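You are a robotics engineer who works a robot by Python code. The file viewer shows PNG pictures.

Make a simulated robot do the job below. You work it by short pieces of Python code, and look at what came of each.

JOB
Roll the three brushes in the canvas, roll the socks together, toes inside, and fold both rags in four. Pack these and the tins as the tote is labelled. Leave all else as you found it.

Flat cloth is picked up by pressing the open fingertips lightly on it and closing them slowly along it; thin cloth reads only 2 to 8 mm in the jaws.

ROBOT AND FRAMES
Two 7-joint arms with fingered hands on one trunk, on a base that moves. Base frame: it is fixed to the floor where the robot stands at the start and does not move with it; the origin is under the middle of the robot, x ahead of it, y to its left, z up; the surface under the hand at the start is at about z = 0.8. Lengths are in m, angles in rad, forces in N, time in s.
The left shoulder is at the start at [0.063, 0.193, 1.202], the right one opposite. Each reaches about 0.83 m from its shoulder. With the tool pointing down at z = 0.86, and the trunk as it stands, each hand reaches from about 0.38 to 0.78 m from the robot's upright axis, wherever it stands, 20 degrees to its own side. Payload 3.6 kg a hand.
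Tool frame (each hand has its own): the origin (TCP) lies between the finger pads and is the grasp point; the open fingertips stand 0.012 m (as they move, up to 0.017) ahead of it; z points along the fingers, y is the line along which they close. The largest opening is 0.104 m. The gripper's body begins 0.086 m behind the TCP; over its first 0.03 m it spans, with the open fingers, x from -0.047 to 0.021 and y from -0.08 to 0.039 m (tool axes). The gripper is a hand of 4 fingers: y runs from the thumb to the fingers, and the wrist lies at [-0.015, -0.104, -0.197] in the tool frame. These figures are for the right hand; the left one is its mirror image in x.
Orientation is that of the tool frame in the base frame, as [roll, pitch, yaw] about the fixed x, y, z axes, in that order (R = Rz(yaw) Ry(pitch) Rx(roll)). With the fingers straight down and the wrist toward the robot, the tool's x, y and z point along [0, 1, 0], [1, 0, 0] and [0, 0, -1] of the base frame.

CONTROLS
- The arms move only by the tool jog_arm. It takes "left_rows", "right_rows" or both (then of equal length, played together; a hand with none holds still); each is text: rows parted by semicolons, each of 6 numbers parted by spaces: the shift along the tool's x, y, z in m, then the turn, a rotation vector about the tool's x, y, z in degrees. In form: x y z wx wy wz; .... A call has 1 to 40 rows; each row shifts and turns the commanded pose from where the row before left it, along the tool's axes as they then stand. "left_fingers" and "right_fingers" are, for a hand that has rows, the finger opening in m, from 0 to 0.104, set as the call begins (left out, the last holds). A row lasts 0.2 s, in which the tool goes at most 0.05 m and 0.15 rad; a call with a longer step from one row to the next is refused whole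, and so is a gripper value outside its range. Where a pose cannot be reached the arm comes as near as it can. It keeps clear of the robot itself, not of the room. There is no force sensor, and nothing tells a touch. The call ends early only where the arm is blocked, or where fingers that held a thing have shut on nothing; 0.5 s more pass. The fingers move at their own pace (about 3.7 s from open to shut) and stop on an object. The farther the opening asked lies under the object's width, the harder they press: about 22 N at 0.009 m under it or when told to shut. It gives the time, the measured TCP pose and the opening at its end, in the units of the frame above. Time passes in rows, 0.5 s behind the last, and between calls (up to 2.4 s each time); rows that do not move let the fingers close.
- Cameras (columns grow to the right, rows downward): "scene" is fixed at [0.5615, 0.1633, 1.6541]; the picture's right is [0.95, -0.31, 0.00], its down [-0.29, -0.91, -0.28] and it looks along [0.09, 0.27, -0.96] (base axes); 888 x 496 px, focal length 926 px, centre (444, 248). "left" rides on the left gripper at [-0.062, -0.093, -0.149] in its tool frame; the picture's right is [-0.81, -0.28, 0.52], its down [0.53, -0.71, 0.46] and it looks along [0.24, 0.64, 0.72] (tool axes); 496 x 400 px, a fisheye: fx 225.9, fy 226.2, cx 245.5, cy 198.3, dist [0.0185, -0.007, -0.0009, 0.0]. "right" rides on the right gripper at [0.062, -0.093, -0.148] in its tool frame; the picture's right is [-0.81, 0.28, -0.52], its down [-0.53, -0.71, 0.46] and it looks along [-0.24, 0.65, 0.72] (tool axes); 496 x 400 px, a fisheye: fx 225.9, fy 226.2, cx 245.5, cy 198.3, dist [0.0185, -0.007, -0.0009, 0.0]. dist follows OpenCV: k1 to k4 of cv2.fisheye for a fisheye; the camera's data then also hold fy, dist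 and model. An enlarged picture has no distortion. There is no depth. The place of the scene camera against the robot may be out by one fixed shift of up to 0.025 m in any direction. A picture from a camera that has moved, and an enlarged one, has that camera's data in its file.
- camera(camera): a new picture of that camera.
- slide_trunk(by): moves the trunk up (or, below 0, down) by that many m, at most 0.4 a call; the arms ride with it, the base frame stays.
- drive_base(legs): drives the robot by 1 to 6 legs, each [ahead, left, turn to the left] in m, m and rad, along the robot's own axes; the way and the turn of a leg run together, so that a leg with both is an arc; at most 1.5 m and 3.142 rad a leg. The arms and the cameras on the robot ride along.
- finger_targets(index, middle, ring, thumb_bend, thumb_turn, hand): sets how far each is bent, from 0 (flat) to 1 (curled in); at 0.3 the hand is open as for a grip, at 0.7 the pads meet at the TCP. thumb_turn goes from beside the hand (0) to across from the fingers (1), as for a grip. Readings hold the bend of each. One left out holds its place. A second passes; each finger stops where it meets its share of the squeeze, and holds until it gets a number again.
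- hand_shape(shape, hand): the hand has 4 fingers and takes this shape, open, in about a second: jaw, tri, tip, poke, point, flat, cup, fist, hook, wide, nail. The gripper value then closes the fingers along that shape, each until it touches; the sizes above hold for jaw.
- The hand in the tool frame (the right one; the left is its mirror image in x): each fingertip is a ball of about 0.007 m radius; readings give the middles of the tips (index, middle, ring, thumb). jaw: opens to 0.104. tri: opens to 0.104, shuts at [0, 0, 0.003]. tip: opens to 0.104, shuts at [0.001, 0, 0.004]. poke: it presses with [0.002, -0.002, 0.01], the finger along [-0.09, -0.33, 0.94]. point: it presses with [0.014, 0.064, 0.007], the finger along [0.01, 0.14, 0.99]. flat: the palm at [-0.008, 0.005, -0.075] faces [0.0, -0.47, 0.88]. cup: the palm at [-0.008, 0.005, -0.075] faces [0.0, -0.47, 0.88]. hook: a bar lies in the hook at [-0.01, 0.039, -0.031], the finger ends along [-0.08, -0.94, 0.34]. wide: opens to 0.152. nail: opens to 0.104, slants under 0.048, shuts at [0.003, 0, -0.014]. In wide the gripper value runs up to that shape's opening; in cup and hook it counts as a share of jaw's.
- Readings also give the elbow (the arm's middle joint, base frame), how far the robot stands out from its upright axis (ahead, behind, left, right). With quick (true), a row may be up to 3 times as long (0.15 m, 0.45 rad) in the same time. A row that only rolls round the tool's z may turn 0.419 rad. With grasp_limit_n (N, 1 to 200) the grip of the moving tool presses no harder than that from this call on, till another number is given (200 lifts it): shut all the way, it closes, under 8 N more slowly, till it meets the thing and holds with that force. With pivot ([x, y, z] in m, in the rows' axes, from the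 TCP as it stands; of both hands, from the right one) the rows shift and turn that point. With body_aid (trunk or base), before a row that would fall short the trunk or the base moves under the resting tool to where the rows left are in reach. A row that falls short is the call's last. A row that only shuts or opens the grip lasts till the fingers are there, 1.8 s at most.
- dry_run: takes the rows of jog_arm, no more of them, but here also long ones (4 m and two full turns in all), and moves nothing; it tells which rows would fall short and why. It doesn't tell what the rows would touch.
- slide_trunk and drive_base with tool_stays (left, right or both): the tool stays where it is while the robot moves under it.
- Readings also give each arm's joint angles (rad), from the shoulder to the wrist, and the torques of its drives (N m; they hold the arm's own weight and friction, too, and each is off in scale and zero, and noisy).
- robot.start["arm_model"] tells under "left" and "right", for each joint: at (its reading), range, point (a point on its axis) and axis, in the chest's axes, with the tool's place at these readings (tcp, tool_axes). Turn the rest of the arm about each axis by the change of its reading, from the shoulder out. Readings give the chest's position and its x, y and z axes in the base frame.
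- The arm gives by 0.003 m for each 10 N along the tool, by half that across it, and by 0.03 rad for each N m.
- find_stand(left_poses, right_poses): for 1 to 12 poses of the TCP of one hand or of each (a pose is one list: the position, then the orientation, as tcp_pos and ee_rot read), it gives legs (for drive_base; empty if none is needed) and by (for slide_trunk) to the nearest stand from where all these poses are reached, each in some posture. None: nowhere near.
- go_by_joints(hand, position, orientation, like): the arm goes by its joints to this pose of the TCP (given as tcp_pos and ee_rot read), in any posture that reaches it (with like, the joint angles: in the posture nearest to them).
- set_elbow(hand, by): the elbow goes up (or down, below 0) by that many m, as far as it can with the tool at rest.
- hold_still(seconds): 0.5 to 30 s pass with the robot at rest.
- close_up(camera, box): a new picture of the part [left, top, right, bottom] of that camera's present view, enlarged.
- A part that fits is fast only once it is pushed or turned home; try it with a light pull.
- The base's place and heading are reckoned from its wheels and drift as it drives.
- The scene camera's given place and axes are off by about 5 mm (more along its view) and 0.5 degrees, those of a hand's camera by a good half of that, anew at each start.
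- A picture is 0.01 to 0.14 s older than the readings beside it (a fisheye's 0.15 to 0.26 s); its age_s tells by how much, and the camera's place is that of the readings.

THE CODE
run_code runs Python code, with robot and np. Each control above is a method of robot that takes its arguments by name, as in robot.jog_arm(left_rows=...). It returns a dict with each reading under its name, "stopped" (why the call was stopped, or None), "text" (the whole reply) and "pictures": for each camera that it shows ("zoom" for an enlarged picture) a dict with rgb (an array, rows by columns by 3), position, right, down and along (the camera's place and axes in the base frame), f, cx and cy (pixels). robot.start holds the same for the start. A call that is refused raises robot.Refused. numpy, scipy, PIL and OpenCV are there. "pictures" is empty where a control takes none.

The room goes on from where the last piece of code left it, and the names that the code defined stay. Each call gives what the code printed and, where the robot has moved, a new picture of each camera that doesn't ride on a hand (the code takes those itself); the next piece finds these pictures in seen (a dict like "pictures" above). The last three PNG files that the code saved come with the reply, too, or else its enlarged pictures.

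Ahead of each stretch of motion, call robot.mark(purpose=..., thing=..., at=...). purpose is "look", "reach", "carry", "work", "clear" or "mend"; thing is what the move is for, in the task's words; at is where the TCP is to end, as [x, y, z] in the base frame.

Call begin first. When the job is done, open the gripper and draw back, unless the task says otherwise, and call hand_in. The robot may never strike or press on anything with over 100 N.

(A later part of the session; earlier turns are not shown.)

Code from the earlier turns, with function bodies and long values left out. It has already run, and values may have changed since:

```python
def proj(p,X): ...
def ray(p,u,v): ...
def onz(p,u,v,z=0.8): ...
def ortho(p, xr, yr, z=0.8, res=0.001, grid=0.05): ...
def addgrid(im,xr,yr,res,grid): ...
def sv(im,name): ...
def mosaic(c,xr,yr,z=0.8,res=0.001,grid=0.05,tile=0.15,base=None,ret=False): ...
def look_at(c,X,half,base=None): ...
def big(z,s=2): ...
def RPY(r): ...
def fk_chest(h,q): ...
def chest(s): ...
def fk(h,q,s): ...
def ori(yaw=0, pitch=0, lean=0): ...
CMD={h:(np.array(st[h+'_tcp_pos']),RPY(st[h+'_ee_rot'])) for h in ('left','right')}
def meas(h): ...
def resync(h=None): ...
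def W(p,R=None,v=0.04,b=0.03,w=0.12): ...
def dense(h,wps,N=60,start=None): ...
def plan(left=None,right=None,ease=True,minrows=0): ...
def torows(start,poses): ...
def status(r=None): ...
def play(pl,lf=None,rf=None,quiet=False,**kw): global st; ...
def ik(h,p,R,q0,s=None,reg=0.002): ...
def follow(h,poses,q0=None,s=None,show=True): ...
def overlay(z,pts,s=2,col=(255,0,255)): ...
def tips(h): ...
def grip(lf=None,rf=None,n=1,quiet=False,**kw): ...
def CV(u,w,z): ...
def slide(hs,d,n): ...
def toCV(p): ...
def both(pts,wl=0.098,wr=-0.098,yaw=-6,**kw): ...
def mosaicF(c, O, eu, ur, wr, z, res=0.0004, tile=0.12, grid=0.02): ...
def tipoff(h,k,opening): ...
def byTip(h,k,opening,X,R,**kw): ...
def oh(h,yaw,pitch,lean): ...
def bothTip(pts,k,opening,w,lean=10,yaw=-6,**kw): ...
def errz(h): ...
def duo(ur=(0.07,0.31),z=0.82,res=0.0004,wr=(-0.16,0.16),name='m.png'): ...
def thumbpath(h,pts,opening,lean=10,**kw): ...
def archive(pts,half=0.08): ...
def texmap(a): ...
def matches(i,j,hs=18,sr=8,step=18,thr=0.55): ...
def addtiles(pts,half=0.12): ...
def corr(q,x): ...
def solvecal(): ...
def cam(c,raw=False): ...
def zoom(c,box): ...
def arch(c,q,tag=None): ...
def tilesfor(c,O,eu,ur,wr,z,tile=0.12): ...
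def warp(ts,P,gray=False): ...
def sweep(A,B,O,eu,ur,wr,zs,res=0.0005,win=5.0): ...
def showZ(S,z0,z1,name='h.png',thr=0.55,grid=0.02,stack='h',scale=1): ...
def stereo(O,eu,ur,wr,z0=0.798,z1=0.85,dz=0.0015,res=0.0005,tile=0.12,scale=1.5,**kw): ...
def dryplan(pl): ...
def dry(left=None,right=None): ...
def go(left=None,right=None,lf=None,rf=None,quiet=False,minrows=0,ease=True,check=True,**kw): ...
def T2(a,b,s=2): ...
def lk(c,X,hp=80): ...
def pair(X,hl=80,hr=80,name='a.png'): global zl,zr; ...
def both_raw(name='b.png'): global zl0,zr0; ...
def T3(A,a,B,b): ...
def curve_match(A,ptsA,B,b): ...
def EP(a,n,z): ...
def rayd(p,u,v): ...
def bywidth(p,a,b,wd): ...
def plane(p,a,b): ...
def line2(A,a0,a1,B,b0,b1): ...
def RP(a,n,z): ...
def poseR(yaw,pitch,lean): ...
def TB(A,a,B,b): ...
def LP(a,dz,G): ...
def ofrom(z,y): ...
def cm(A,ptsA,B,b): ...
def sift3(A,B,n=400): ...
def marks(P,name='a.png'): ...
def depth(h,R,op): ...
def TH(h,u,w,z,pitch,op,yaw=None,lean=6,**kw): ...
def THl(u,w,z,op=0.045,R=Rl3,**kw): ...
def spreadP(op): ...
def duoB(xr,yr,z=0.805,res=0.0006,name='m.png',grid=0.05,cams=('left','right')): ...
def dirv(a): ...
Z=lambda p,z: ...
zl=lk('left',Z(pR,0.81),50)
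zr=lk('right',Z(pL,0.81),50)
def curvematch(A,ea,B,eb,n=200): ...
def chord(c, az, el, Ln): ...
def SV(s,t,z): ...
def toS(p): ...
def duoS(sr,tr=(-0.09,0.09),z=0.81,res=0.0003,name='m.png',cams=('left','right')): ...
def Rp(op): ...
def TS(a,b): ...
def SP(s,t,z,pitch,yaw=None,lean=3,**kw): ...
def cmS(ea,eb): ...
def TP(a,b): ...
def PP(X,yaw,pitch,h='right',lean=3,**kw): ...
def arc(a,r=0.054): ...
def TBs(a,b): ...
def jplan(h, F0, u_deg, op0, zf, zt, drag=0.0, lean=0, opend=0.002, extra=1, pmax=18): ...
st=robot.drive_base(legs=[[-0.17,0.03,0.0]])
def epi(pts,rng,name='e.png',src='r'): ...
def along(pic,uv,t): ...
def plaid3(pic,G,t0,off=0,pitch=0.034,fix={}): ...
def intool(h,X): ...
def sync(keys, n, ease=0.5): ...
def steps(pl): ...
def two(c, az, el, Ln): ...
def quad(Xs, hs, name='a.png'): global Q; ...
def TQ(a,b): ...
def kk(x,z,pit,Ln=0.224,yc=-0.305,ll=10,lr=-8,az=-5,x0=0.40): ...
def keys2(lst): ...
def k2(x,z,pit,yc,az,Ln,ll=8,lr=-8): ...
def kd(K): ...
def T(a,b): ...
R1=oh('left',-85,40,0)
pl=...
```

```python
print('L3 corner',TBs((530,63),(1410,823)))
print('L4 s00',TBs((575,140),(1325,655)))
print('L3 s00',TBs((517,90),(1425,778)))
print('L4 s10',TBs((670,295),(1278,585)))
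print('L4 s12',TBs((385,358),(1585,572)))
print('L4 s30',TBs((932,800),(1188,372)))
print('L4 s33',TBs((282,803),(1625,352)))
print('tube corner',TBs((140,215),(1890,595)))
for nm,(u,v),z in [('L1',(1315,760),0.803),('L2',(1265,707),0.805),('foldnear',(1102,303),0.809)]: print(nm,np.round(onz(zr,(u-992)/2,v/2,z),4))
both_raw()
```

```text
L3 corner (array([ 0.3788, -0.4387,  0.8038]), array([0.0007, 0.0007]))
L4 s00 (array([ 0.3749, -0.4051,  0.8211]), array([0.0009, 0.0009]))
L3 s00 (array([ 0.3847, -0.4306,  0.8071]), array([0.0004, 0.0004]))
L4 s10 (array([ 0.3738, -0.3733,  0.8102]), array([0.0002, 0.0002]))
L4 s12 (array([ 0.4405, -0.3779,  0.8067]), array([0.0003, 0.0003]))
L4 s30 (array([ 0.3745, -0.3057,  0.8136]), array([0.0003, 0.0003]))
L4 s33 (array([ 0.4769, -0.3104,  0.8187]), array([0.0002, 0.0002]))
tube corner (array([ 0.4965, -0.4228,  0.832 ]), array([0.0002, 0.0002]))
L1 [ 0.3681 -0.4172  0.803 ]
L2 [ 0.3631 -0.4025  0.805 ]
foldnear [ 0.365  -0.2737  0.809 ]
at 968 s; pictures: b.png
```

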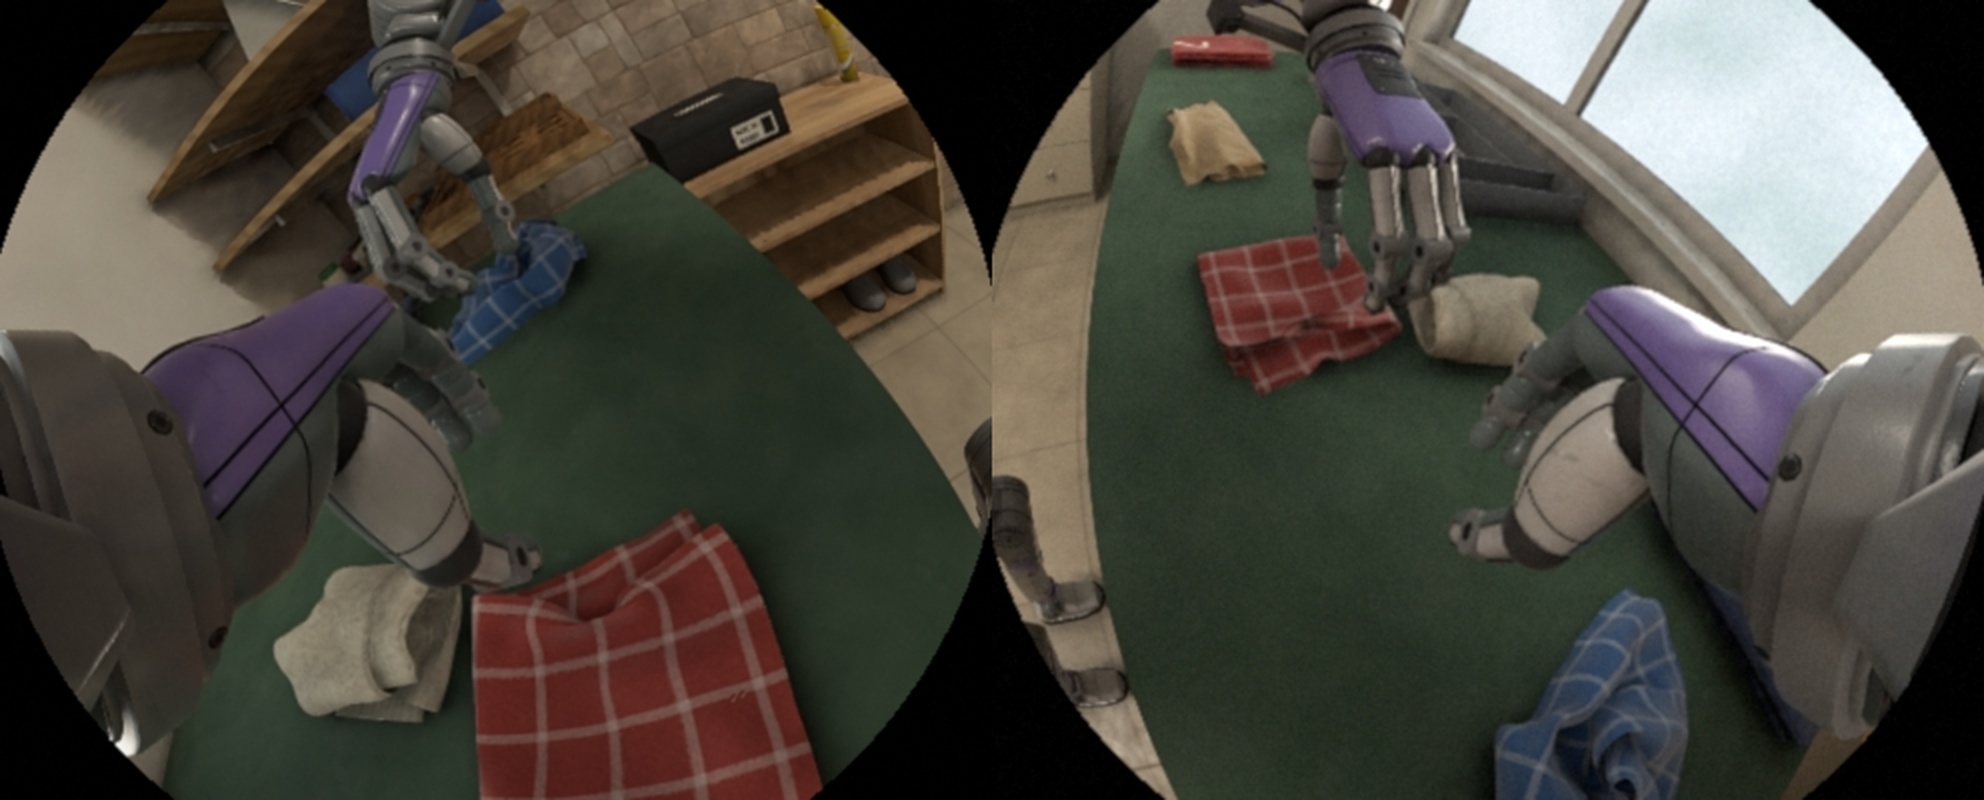

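```python
sA=cam('left')
z1=zoom('left',[70,10,330,190])
big(z1).save('a.png') if hasattr(big(z1),'save') else None
z2=lk('right',[0.45,-0.77,0.81],70)
big(z2).save('b.png')
print(z1['rgb'].shape,z2['rgb'].shape, st.get('reach') if 'reach' in st else [k for k in st.keys()])
```

```text
Traceback (most recent call last):
  File "code410", line 5, in <module>
    big(z2).save('b.png')
    ^^^^^^^^^^^^
AttributeError: 'numpy.ndarray' object has no attribute 'save'. Did you mean: 'ravel'?
at 968 s; pictures: 3667_zoom.png, 3669_zoom.png
```

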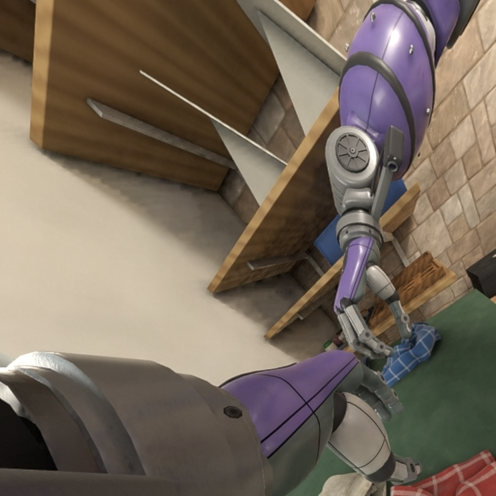

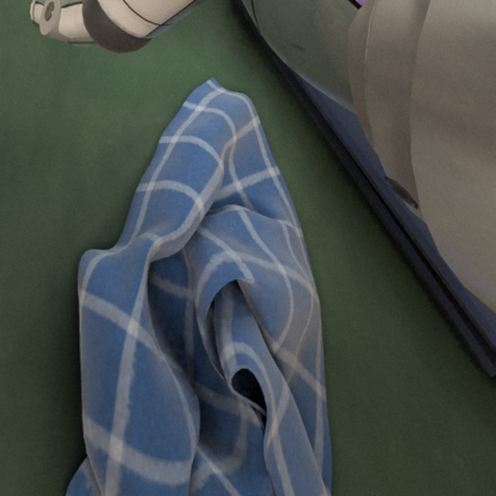

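```python
for nm,(u,v),z in [('table corner',(652,163),0.801),('table end',(545,218),0.801),('near edge',(850,340),0.801),('rack foot R',(943,290),0.0),('rack foot mid',(850,338),0.0)]:
    print(nm,np.round(onz(sA,u/2,v/2,z),3))
for nm,(u,v) in [('low shelf corner',(612,140)),('mid shelf corner',(527,12)),('rack top R',(897,76)),('box',(780,85)),('box2',(632,127))]:
    d=ray(sA,u/2,v/2); 
    print(nm,[np.round(sA['position']+d*(y-sA['position'][1])/d[1],3) for y in (-1.0,-1.1,-1.2,-1.4)])
print([k for k in st.keys()]); print(st['text'][:1500])
```

```text
table corner [ 0.205 -0.919  0.801]
table end [ 0.376 -0.954  0.801]
near edge [ 0.241 -0.485  0.801]
rack foot R [-0.6   -1.094  0.   ]
rack foot mid [-0.224 -1.146  0.   ]
low shelf corner [array([ 0.223, -1.   ,  0.837]), array([ 0.202, -1.1  ,  0.811]), array([ 0.182, -1.2  ,  0.785]), array([ 0.141, -1.4  ,  0.733])]
mid shelf corner [array([ 0.224, -1.   ,  1.066]), array([ 0.203, -1.1  ,  1.073]), array([ 0.183, -1.2  ,  1.08 ]), array([ 0.142, -1.4  ,  1.095])]
rack top R [array([-0.402, -1.   ,  0.71 ]), array([-0.513, -1.1  ,  0.666]), array([-0.624, -1.2  ,  0.622]), array([-0.846, -1.4  ,  0.533])]
box [array([-0.095, -1.   ,  0.788]), array([-0.162, -1.1  ,  0.755]), array([-0.228, -1.2  ,  0.722]), array([-0.361, -1.4  ,  0.656])]
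box2 [array([ 0.185, -1.   ,  0.839]), array([ 0.159, -1.1  ,  0.813]), array([ 0.133, -1.2  ,  0.787]), array([ 0.081, -1.4  ,  0.736])]
['stopped', 'text', 'clock', 'left_tcp_pos', 'left_ee_rot', 'left_opening', 'left_shape', 'left_bend', 'left_fingertips', 'left_joint angles', 'left_joint torques', 'left_elbow', 'right_tcp_pos', 'right_ee_rot', 'right_opening', 'right_shape', 'right_bend', 'right_fingertips', 'right_joint angles', 'right_joint torques', 'right_elbow', "left joints allow a turn about the tool's z of", 'trunk travel left (down, up)', 'robot x, y, heading', 'stands out', 'chest position', 'chest axes', 'pictures']
clock: 968.0
left_tcp_pos: [0.4389, -0.4306, 0.8958]
left_ee_rot: [2.88, -0.003, 0.093]
left_opening: 0.0504
left_shape: jaw
left_bend: [0.51, 0.51, 0.5, 0.5, 1.0]
left_fingertips: [[-0.0058, 0.0315, 0.0036], [0.0107, 0.0326, 0.0037], [0.0269, 0.0331, 0.0007], [0.0, -0.0326, 0.0033]]
left_joint angles: [1.733, 0.592, -1.623, 1.52, 1.97, -0.583, -0.808]
left_joint torques: [15.65, 0.16, 7.14, 1.4, 0.59, 0.35, 0.09]
left_elbow: [0.277, -0.048, 1.127]
right_tcp_pos: [0.4204, -0.5902, 0.9193]
right_ee_rot: [3.055, -0.176, 2.253]
right_opening: 0.0304
right_shape: jaw
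right_bend: [0.59, 0.59, 0.58, 0.58, 1.0]
right_fingertips: [[0.0058, 0.0219, 0.0041], [-0.0111, 0.0223, 0.0036], [-0.0265, 0.0226, -0.0004], [0.0001, -0.0218, 0.0035]]
right_joint angles: [2.073, 1.045, -1.984, 1.73, 1.95, -0.52, -0.311]
right_joint torques: [14.01, -1.13, 7.16, -0.7, 0.37, 1.2, 0.14]
right_elbow: [0.115, -0.827, 1.203]
left joints allow a turn about the tool's z of: [2.269, -0.175]
trunk travel left (down, up): [-0.434, 0.102]
robot x, y, heading: [-0.081, -0.3565, -0.098]
stands out: [0.59, 0.26, 0.41, 0.52]
chest position: [-0.0379, -0.3608, 1.2113]
chest axes: [[0.9013, -0.089, -0.4239], [0.0983, 0.9952, 0.0], [0.4218, -0.0417, 0.9057]]
at 968 s; pictures: none, as the robot has not moved
```

```python
import linecache,re
ks=sorted([k for k in linecache.cache if re.match(r'code\d+$',k)],key=lambda s:int(s[4:]))
robot.mark(purpose='reach',thing='blue rag',at=[0.34,-0.845,0.92])
st=robot.drive_base(legs=[[0.041,-0.11,-0.302]],tool_stays='left'); resync(); status()
print(st['right_elbow'])
both_raw()
pair([0.44,-0.78,0.815],45,75)
```

```text
left: p=[ 0.4393 -0.4285  0.8959] err=[0. 0. 0.]mm 0.0deg open=0.0504 q=[ 1.53  1.36 -1.49  1.86  2.21 -0.57 -1.13]
right: p=[ 0.3429 -0.8444  0.9195] err=[0. 0. 0.]mm 0.0deg open=0.0304 q=[ 2.08  1.05 -1.98  1.73  1.95 -0.52 -0.31]
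t 971.0 stopped None chest [-0.0278, -0.4906, 1.2108] base [-0.0674, -0.4745, -0.395]
[-0.019, -0.982, 1.202]
right pic starts at col 992 (992, 992, 3) (992, 992, 3)
at 971 s; pictures: scene, b.png, a.png
```

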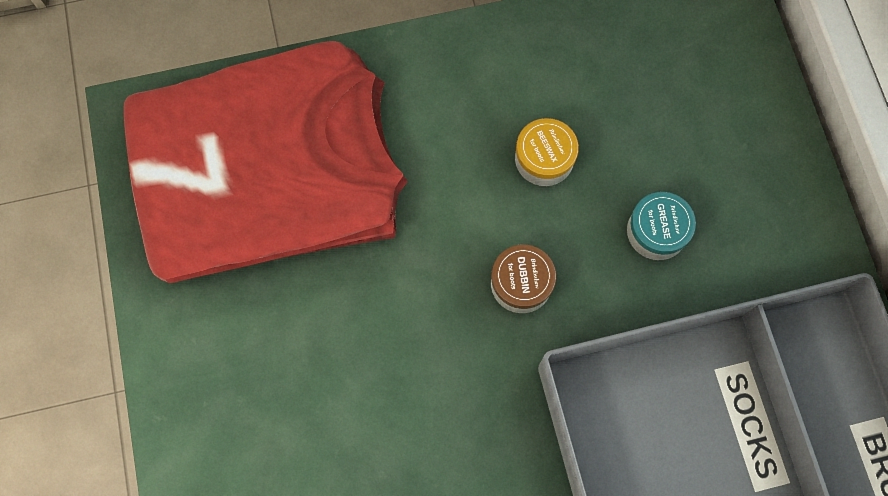

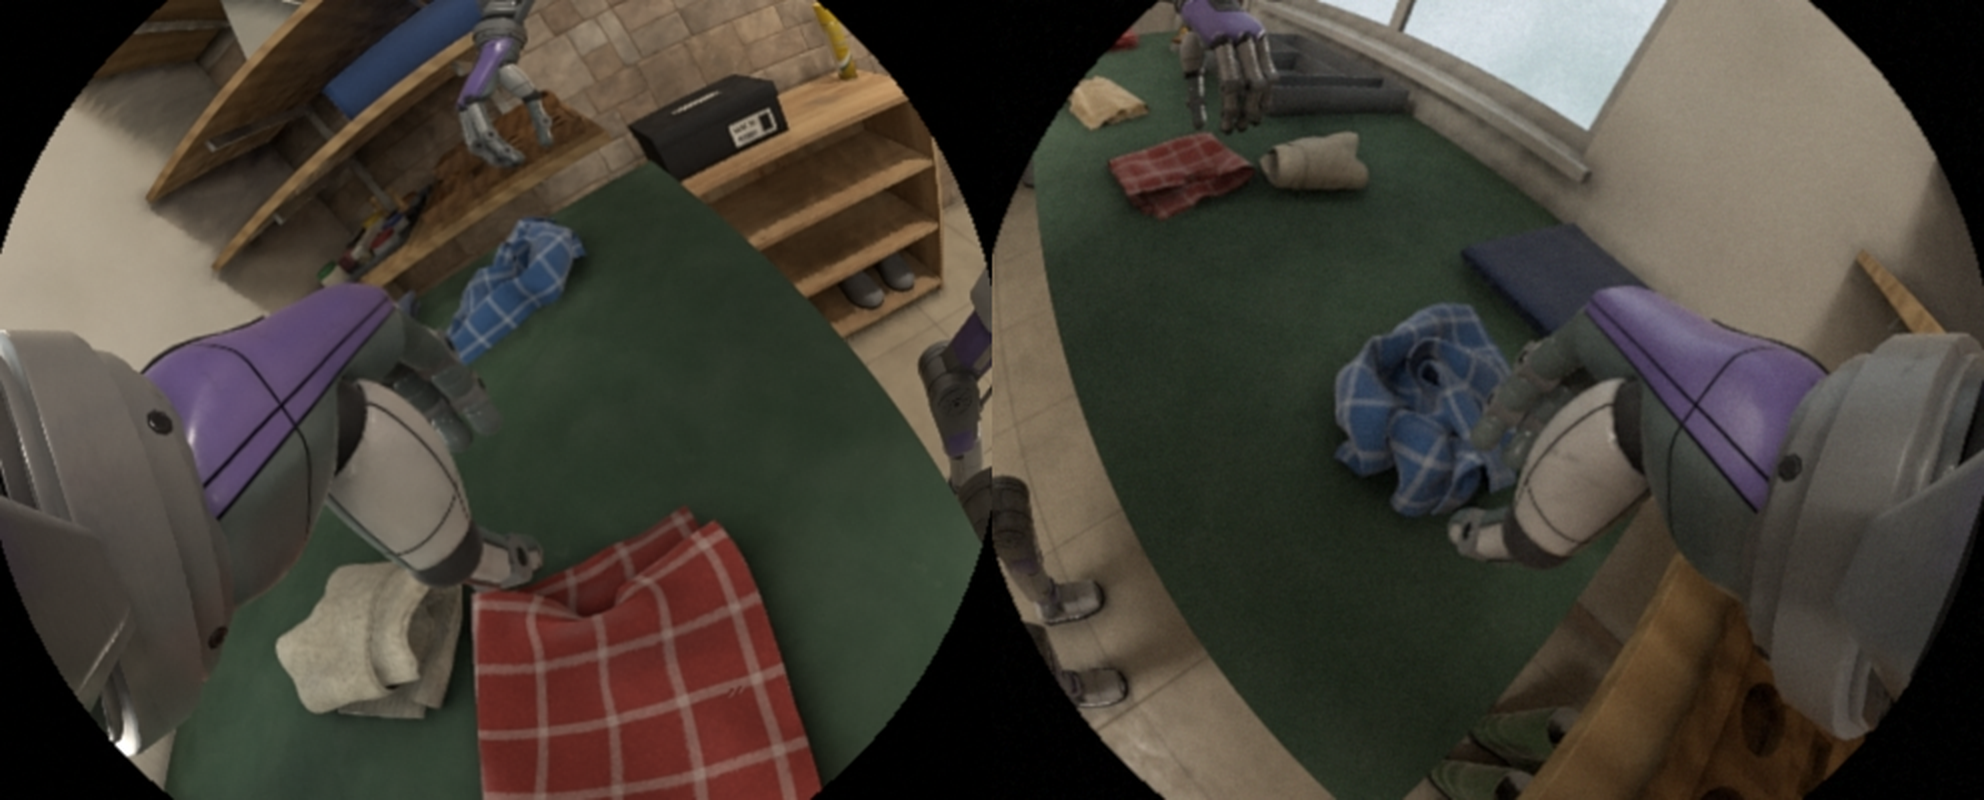

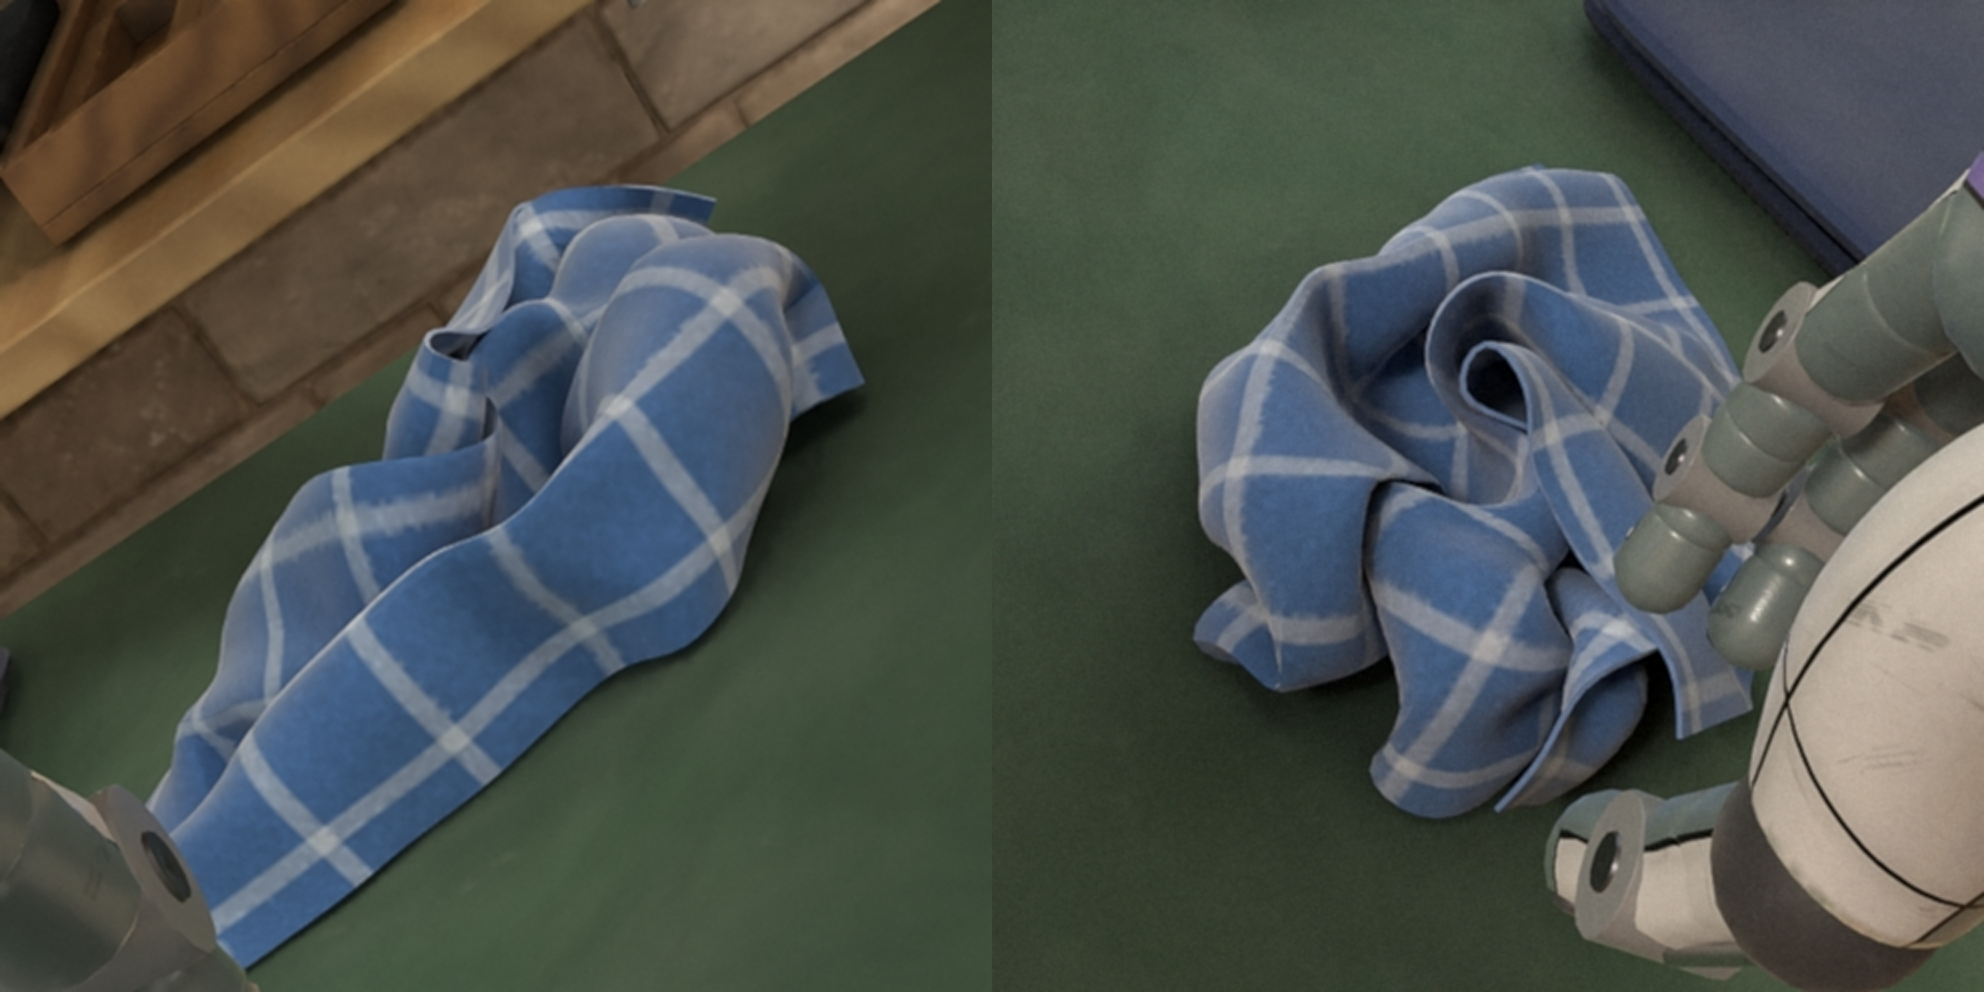

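```python
print('C1',TBs((863,382),(1195,640)))
print('C2',TBs((715,197),(1497,812)))
print('C2 edge bend',TBs((520,207),(1650,650)))
print('loop',TBs((428,338),(1490,345)))
print('C3',np.round(onz(zr,(1678-992)/2,738/2,0.808),3))
pair([0.345,-0.825,0.82],20,38)
```

```text
C1 (array([ 0.3576, -0.7601,  0.8059]), array([0.0004, 0.0004]))
C2 (array([ 0.3645, -0.8335,  0.8302]), array([0.0005, 0.0005]))
C2 edge bend (array([ 0.4017, -0.8342,  0.854 ]), array([0.0003, 0.0003]))
loop (array([ 0.4255, -0.7635,  0.8648]), array([0.0001, 0.0001]))
C3 [ 0.425 -0.851  0.808]
right pic starts at col 992 (992, 992, 3) (992, 992, 3)
at 971 s; pictures: a.png
```

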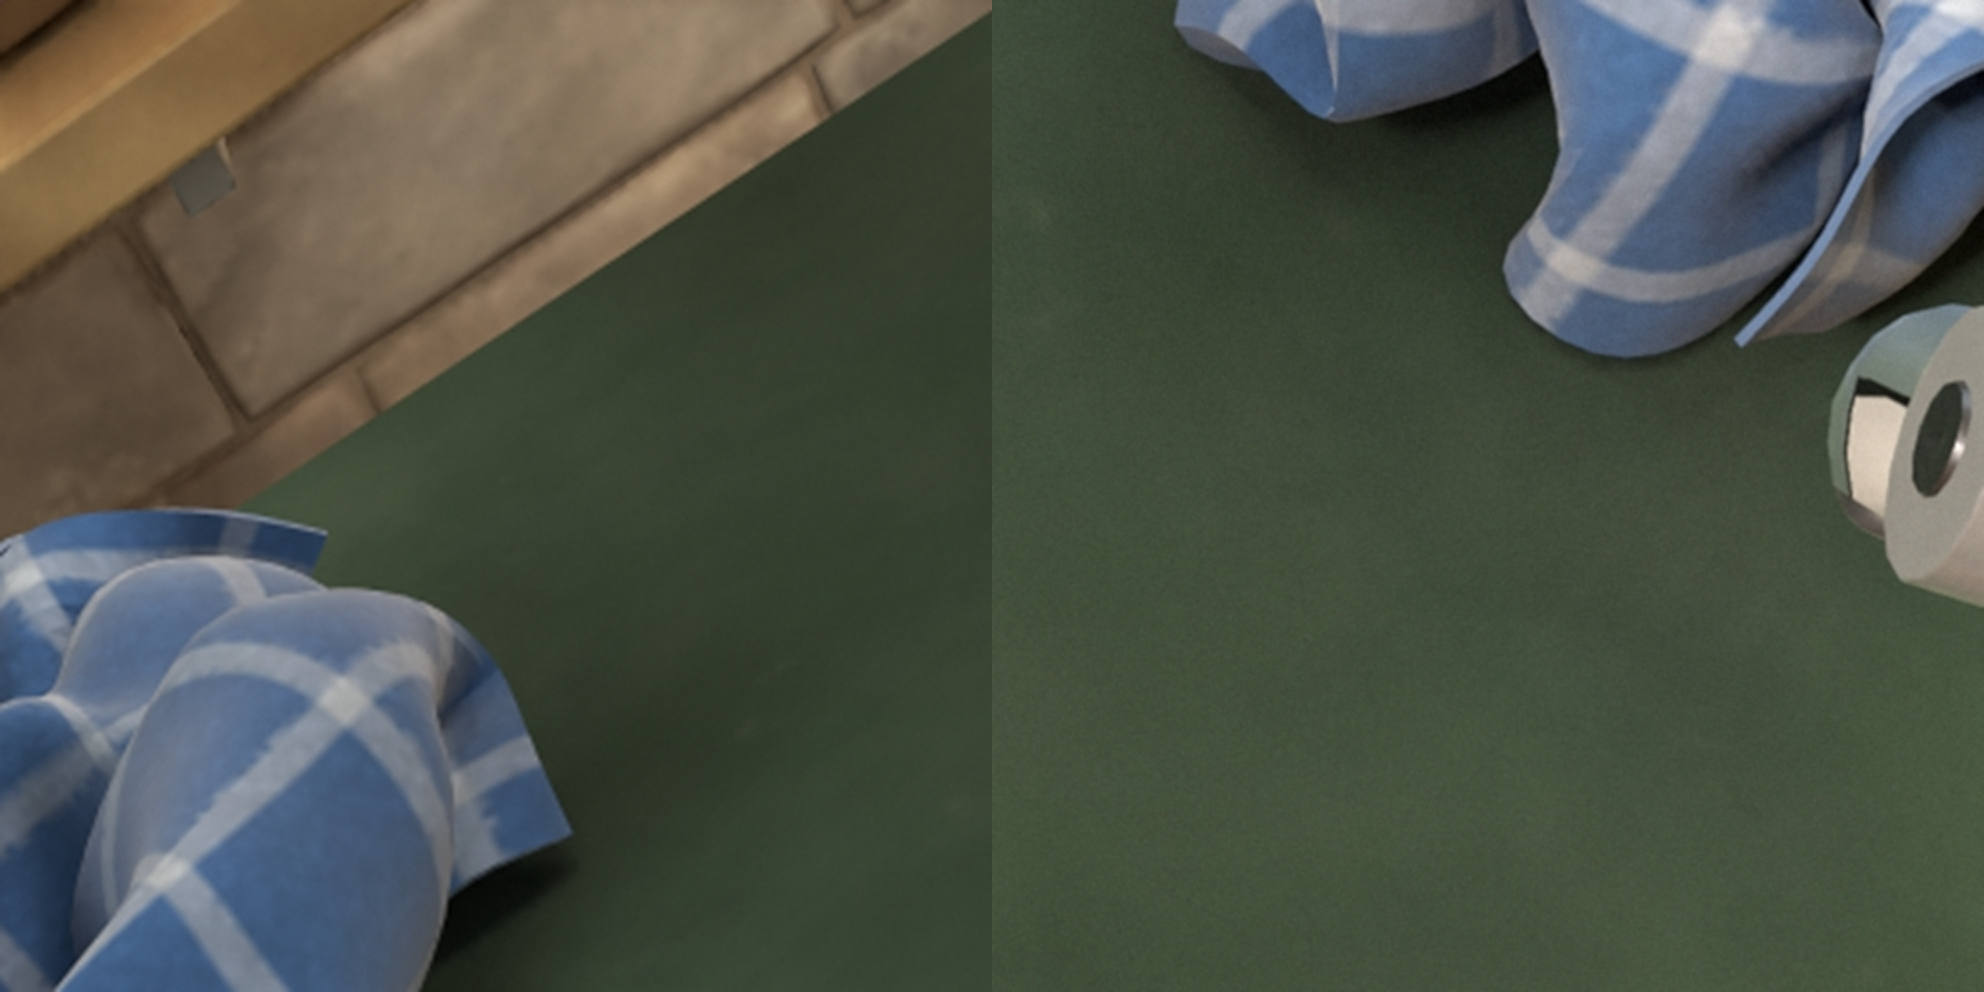

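```python
print('cross',TBs((228,553),(1845,262)))
print('edge1',TBs((245,512),(1795,268)))
print('edge2',TBs((100,512),(1880,140)))
for z in (0.805,0.82,0.835,0.845): print(z,[np.round(onz(zr,(u-992)/2,v/2,z),3) for u,v in ((1578,268),(1735,35),(1820,215),(1850,330),(1940,260))])
Rg=oh('right',-90,0,45); P=np.array([0.383,-0.832,0.833])
w0=W(P-0.05*Rg[:,2],Rg); w1=W(P-0.0035*Rg[:,2],Rg,v=0.015)
wm=W([0.335,-0.84,0.905],oh('right',-40,5,28))
pl=plan(None,[wm,w0,w1],True,0); print(len(pl['right']),dryplan(pl))
```

```text
cross (array([ 0.3776, -0.8355,  0.8348]), array([0.0007, 0.0007]))
edge1 (array([ 0.3719, -0.8326,  0.8385]), array([0.0004, 0.0004]))
edge2 (array([ 0.3863, -0.8304,  0.8495]), array([0.0027, 0.0027]))
0.805 [array([ 0.372, -0.812,  0.805]), array([ 0.41 , -0.804,  0.805]), array([ 0.4  , -0.828,  0.805]), array([ 0.391, -0.84 ,  0.805]), array([ 0.407, -0.842,  0.805])]
0.82 [array([ 0.364, -0.814,  0.82 ]), array([ 0.4  , -0.806,  0.82 ]), array([ 0.39 , -0.829,  0.82 ]), array([ 0.382, -0.841,  0.82 ]), array([ 0.397, -0.843,  0.82 ])]
0.835 [array([ 0.356, -0.816,  0.835]), array([ 0.39 , -0.809,  0.835]), array([ 0.381, -0.83 ,  0.835]), array([ 0.373, -0.841,  0.835]), array([ 0.387, -0.843,  0.835])]
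0.845 [array([ 0.35 , -0.818,  0.845]), array([ 0.383, -0.811,  0.845]), array([ 0.374, -0.831,  0.845]), array([ 0.367, -0.841,  0.845]), array([ 0.38 , -0.843,  0.845])]
21 True
at 971 s; pictures: scene
```

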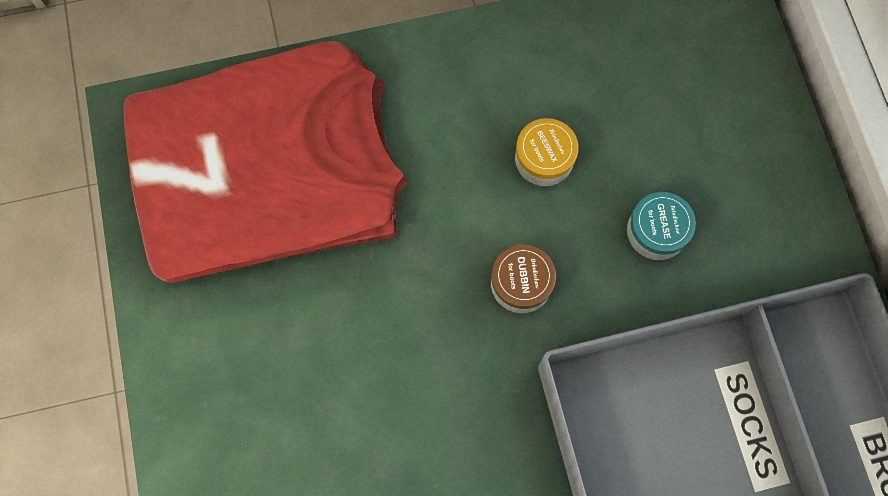

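```python
BH=np.degrees(-0.395); BO=np.array([-0.0674,-0.4745,0])
def BV(a,l,z): return Z(BO+a*dirv(BH)+l*dirv(BH+90),z)
def toB(X): d=np.array(X)-BO; return np.round([d@dirv(BH),d@dirv(BH+90),X[2]],4)
Rg=oh('right',-90,0,45); P=np.array([0.384,-0.8362,0.839])
w0=W(P-0.04*Rg[:,2],Rg)
wm=W([0.338,-0.84,0.905],oh('right',-40,5,28))
robot.mark(purpose='reach',thing='blue rag corner',at=list(map(float,w0['p'])))
try: go(right=[wm,w0],left=[W(BV(0.50,0.13,0.93),oh('left',BH-30,5,20))],rf=0.019,lf=0.034)
except Exception as e: print(e)
pair(P,30,35)
for c,pic in (('l',zl),('r',zr)):
    print(c,[np.round(proj(pic,X)*2) for X in ([0.3645,-0.8335,0.8302],[0.3776,-0.8355,0.8348],P)])
```

```text
left: p=[ 0.444  -0.5477  0.9298] err=[-0.1 -0.8 -0.2]mm 0.2deg open=0.0349 q=[ 1.83  1.08 -1.67  1.91  1.48 -0.56  0.38]
right: p=[ 0.3555 -0.836   0.8669] err=[-0.2  0.2 -0.4]mm 0.1deg open=0.0193 q=[ 1.32  0.8  -1.48  2.05 -0.01 -1.6   2.78]
t 975.1 stopped None chest [-0.0276, -0.4911, 1.2102] base [-0.0674, -0.4747, -0.395]
right pic starts at col 992 (992, 992, 3) (992, 992, 3)
l [array([603., 609.]), array([503., 571.]), array([456., 541.])]
r [array([774., 606.]), array([603., 522.]), array([513., 471.])]
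at 975 s; pictures: scene, a.png
```

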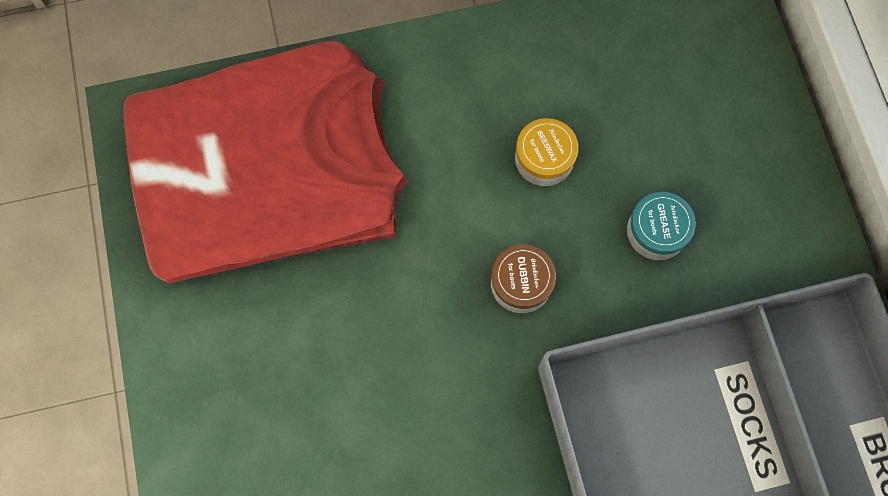

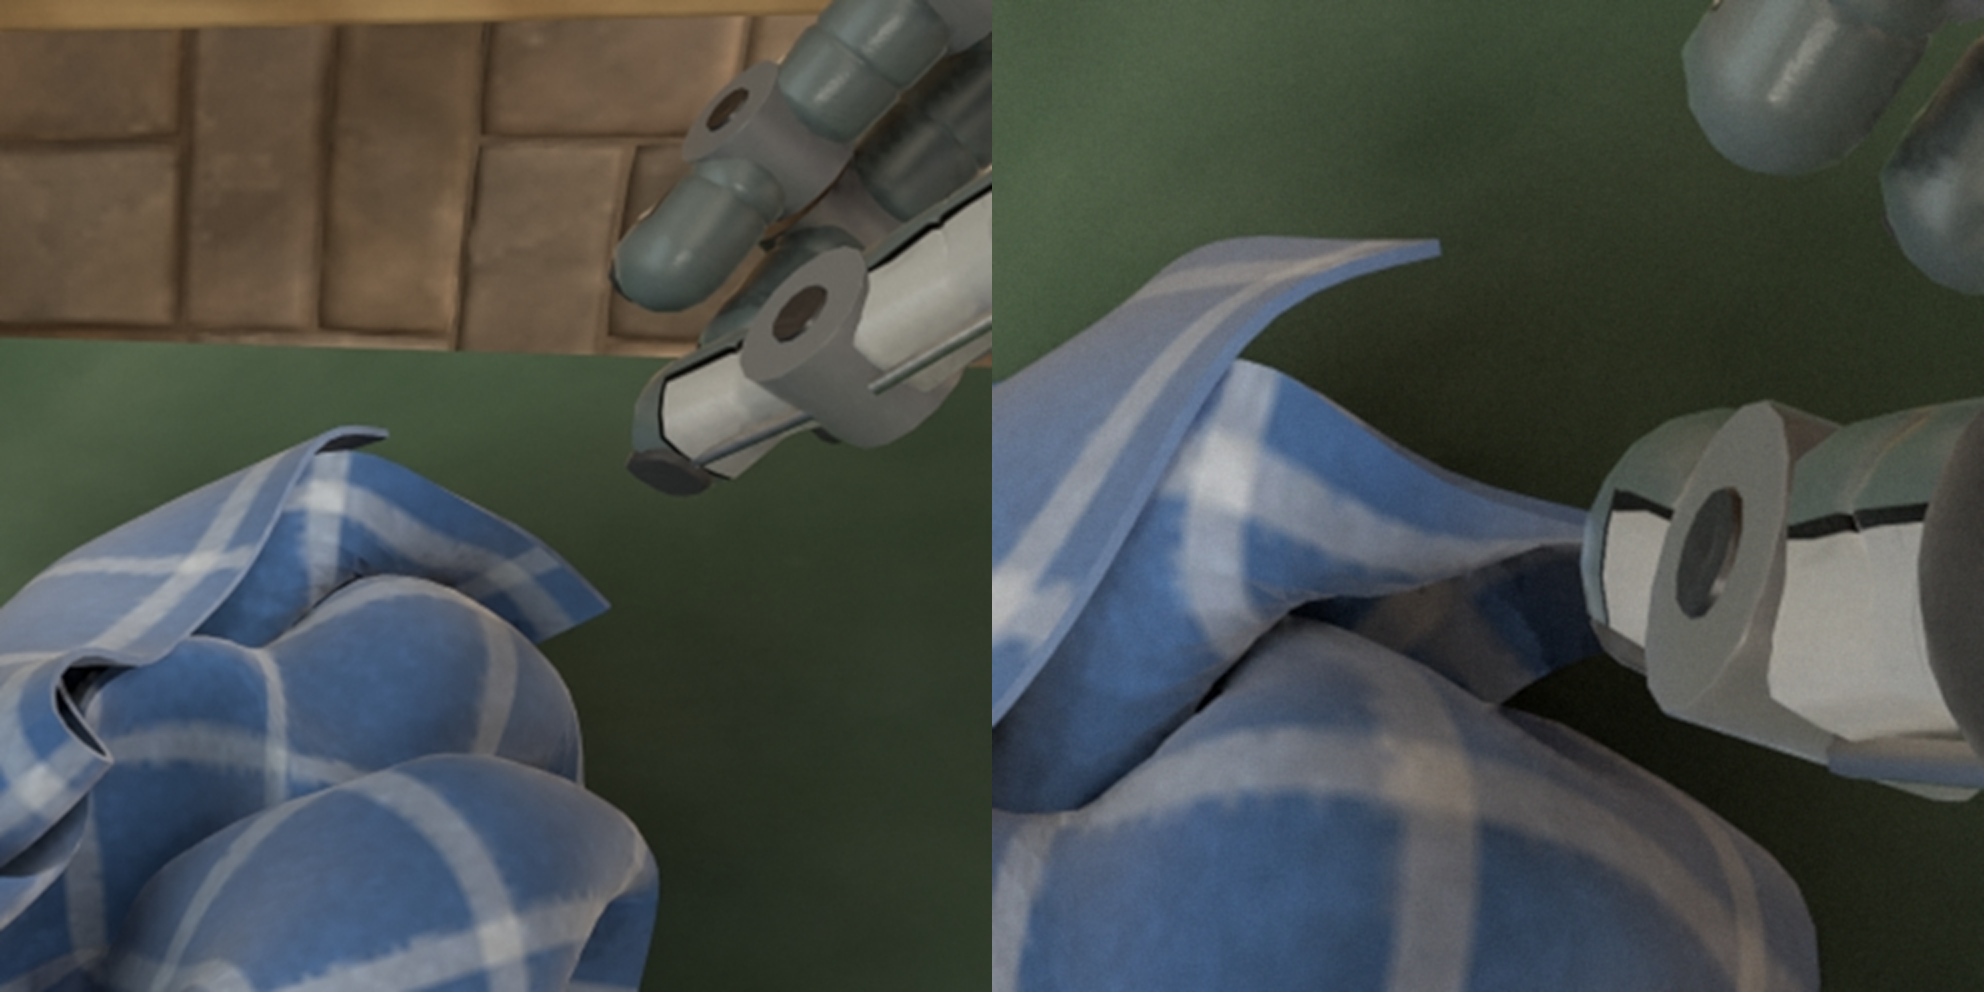

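```python
print('C3',TBs((388,432),(1440,246)))
print('cross(1,0)',TBs((325,497),(1222,485)))
print('ruffle',TBs((470,600),(1428,770)))
print('cross00',TBs((505,575),(1500,560)))
print(np.round(tips('right'),4))
print([ (j['range']) for j in robot.start['arm_model']['right']['joints']] if 'joints' in robot.start['arm_model']['right'] else robot.start['arm_model']['right'].keys())
```

```text
C3 (array([ 0.3941, -0.8512,  0.8459]), array([0.0012, 0.0012]))
cross(1,0) (array([ 0.3997, -0.8261,  0.8513]), array([0.0014, 0.0014]))
ruffle (array([ 0.3796, -0.8115,  0.8454]), array([0.0016, 0.0016]))
cross00 (array([ 0.3786, -0.8268,  0.8415]), array([0.0019, 0.0019]))
[[ 0.3624 -0.8522  0.8679]
 [ 0.3499 -0.8519  0.8565]
 [ 0.3364 -0.853   0.8476]
 [ 0.3579 -0.8199  0.8648]]
dict_keys(['at', 'range', 'point', 'axis', 'slides', 'tcp', 'tool_axes'])
at 975 s; pictures: none, as the robot has not moved
```

```python
P=np.array([0.382,-0.840,0.8325]); Rg=oh('right',-90,0,42)
w1=W(P-0.0035*Rg[:,2],Rg,v=0.012)
robot.mark(purpose='reach',thing='blue rag corner',at=list(map(float,w1['p'])))
try: go(right=[W(P-0.025*Rg[:,2]+[0,0.003,0],Rg,v=0.015),w1])
except Exception as e: print(e)
pair(P,22,45)
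```

```text
left: p=[ 0.4441 -0.5477  0.9297] err=[-0.  -0.8 -0.3]mm 0.3deg open=0.0349 q=[ 1.82  1.07 -1.67  1.91  1.48 -0.55  0.38]
right: p=[ 0.3802 -0.8402  0.8347] err=[ 0.5 -0.2 -0.4]mm 0.2deg open=0.0193 q=[ 1.26  0.71 -1.41  1.88  0.   -1.52  2.7 ]
t 976.5 stopped None chest [-0.0277, -0.491, 1.2108] base [-0.0673, -0.4747, -0.395]
right pic starts at col 992 (992, 992, 3) (992, 992, 3)
at 976 s; pictures: scene, a.png
```

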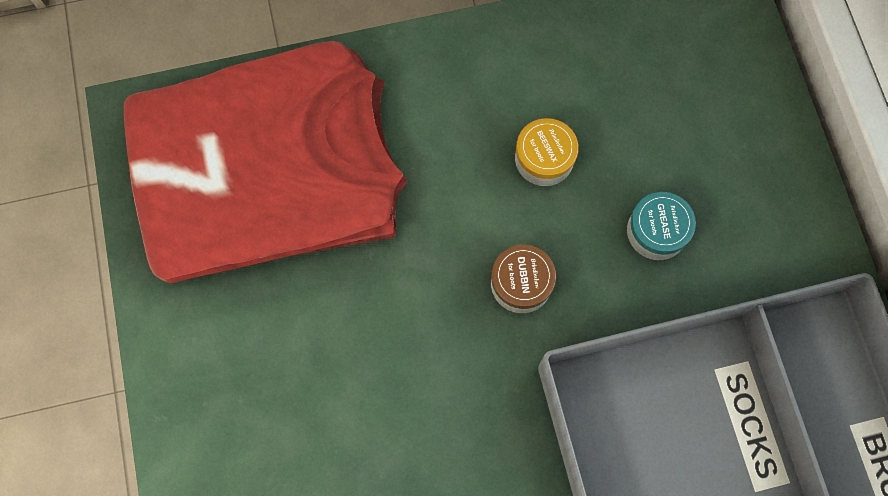

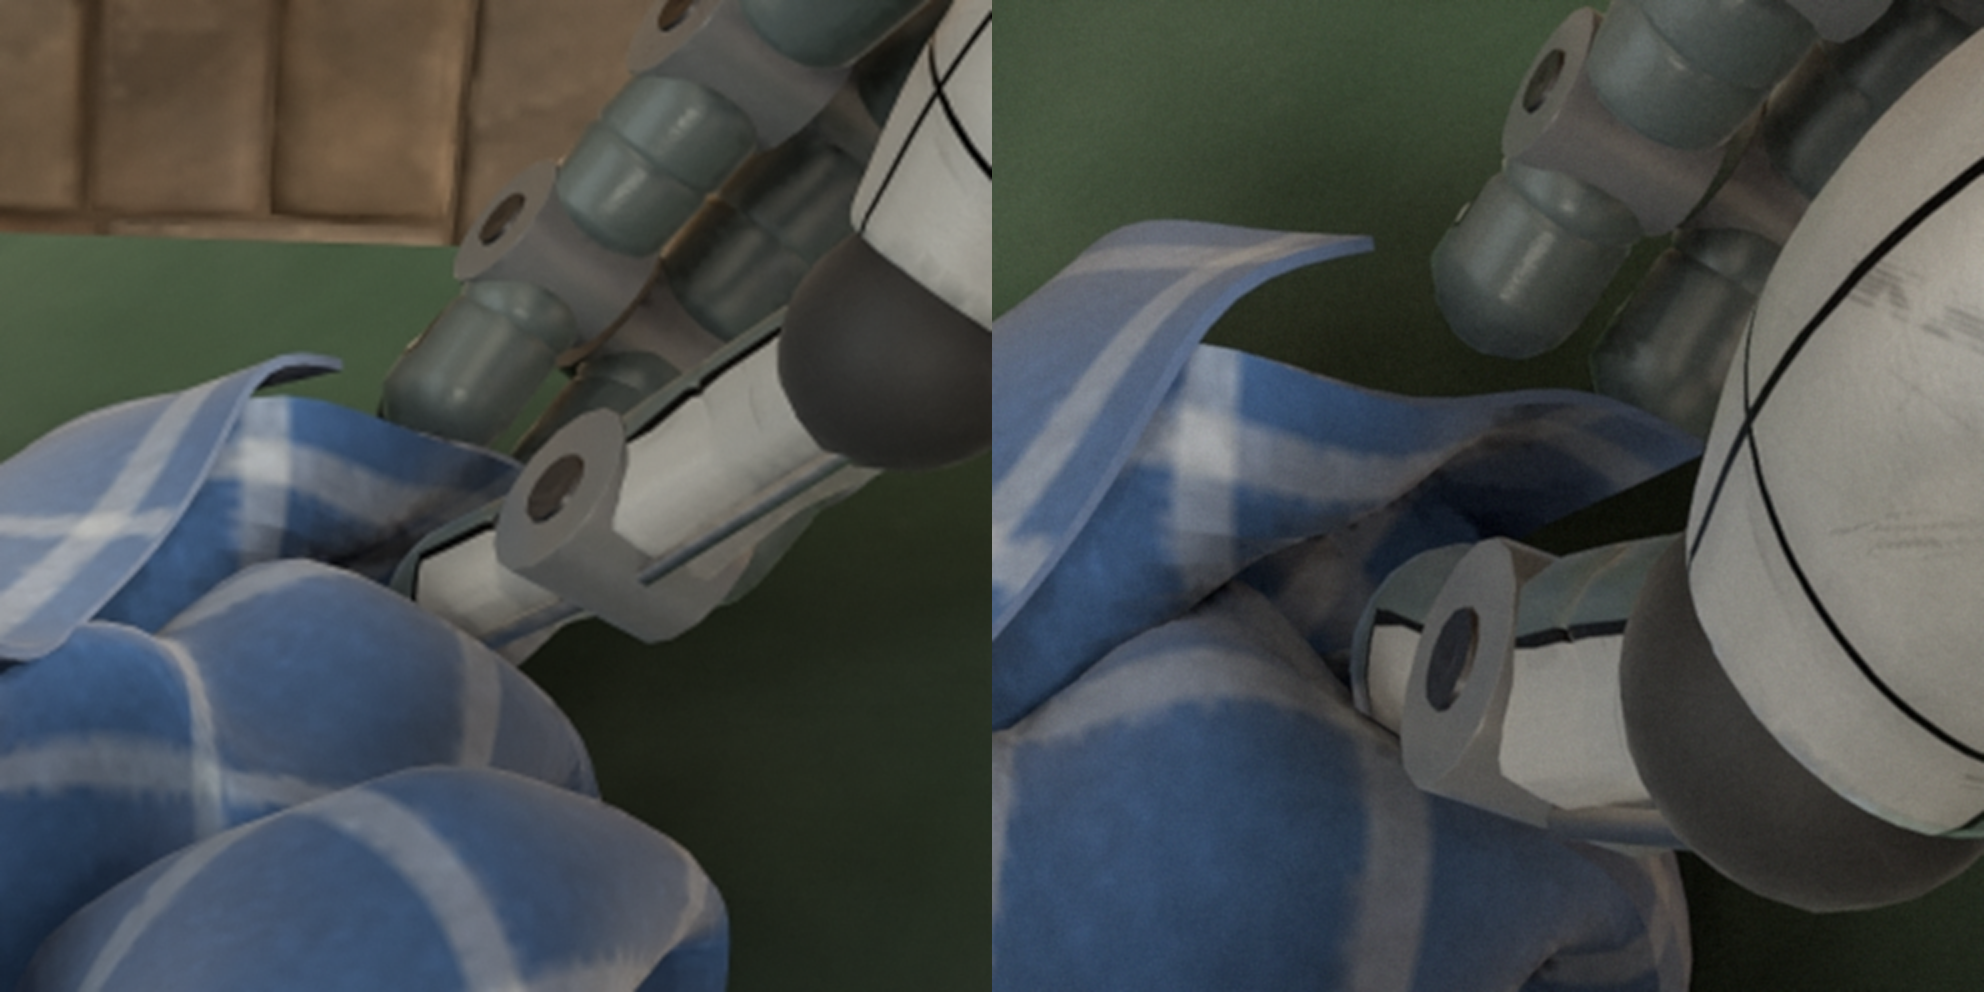

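```python
p,R=CMD['right']; p2=p+np.array([0.0025,0.001,-0.001])
robot.mark(purpose='work',thing='blue rag corner',at=list(map(float,p2)))
play({'right':[(p2,R)]*5},rf=0.0,grasp_limit_n=15)
robot.mark(purpose='carry',thing='blue rag',at=list(map(float,p2+[0,0,0.05])))
try: go(right=[W(p2+[-0.015,-0.004,0.05],oh('right',-80,3,36),v=0.015)])
except Exception as e: print(e)
pair(p2+[0,0,0.04],35,60)
```

```text
left: p=[ 0.4441 -0.5477  0.9297] err=[-0.  -0.8 -0.3]mm 0.2deg open=0.0349 q=[ 1.82  1.07 -1.67  1.91  1.48 -0.55  0.38]
right: p=[ 0.382  -0.8394  0.8345] err=[-0.2 -0.4  0.4]mm 0.2deg open=0.0 q=[ 1.26  0.7  -1.41  1.87  0.   -1.52  2.7 ]
t 977.9 stopped None chest [-0.0277, -0.4911, 1.2108] base [-0.0673, -0.4747, -0.395]
left: p=[ 0.444  -0.5477  0.9295] err=[-0.1 -0.8 -0.5]mm 0.2deg open=0.0349 q=[ 1.82  1.07 -1.67  1.9   1.48 -0.55  0.38]
right: p=[ 0.3667 -0.843   0.8839] err=[-0.5  0.  -0.2]mm 0.2deg open=0.0 q=[ 1.37  0.83 -1.41  2.05  0.14 -1.52  2.48]
t 979.4 stopped None chest [-0.028, -0.491, 1.2116] base [-0.0673, -0.4747, -0.395]
right pic starts at col 992 (992, 992, 3) (992, 992, 3)
at 980 s; pictures: scene, a.png
```

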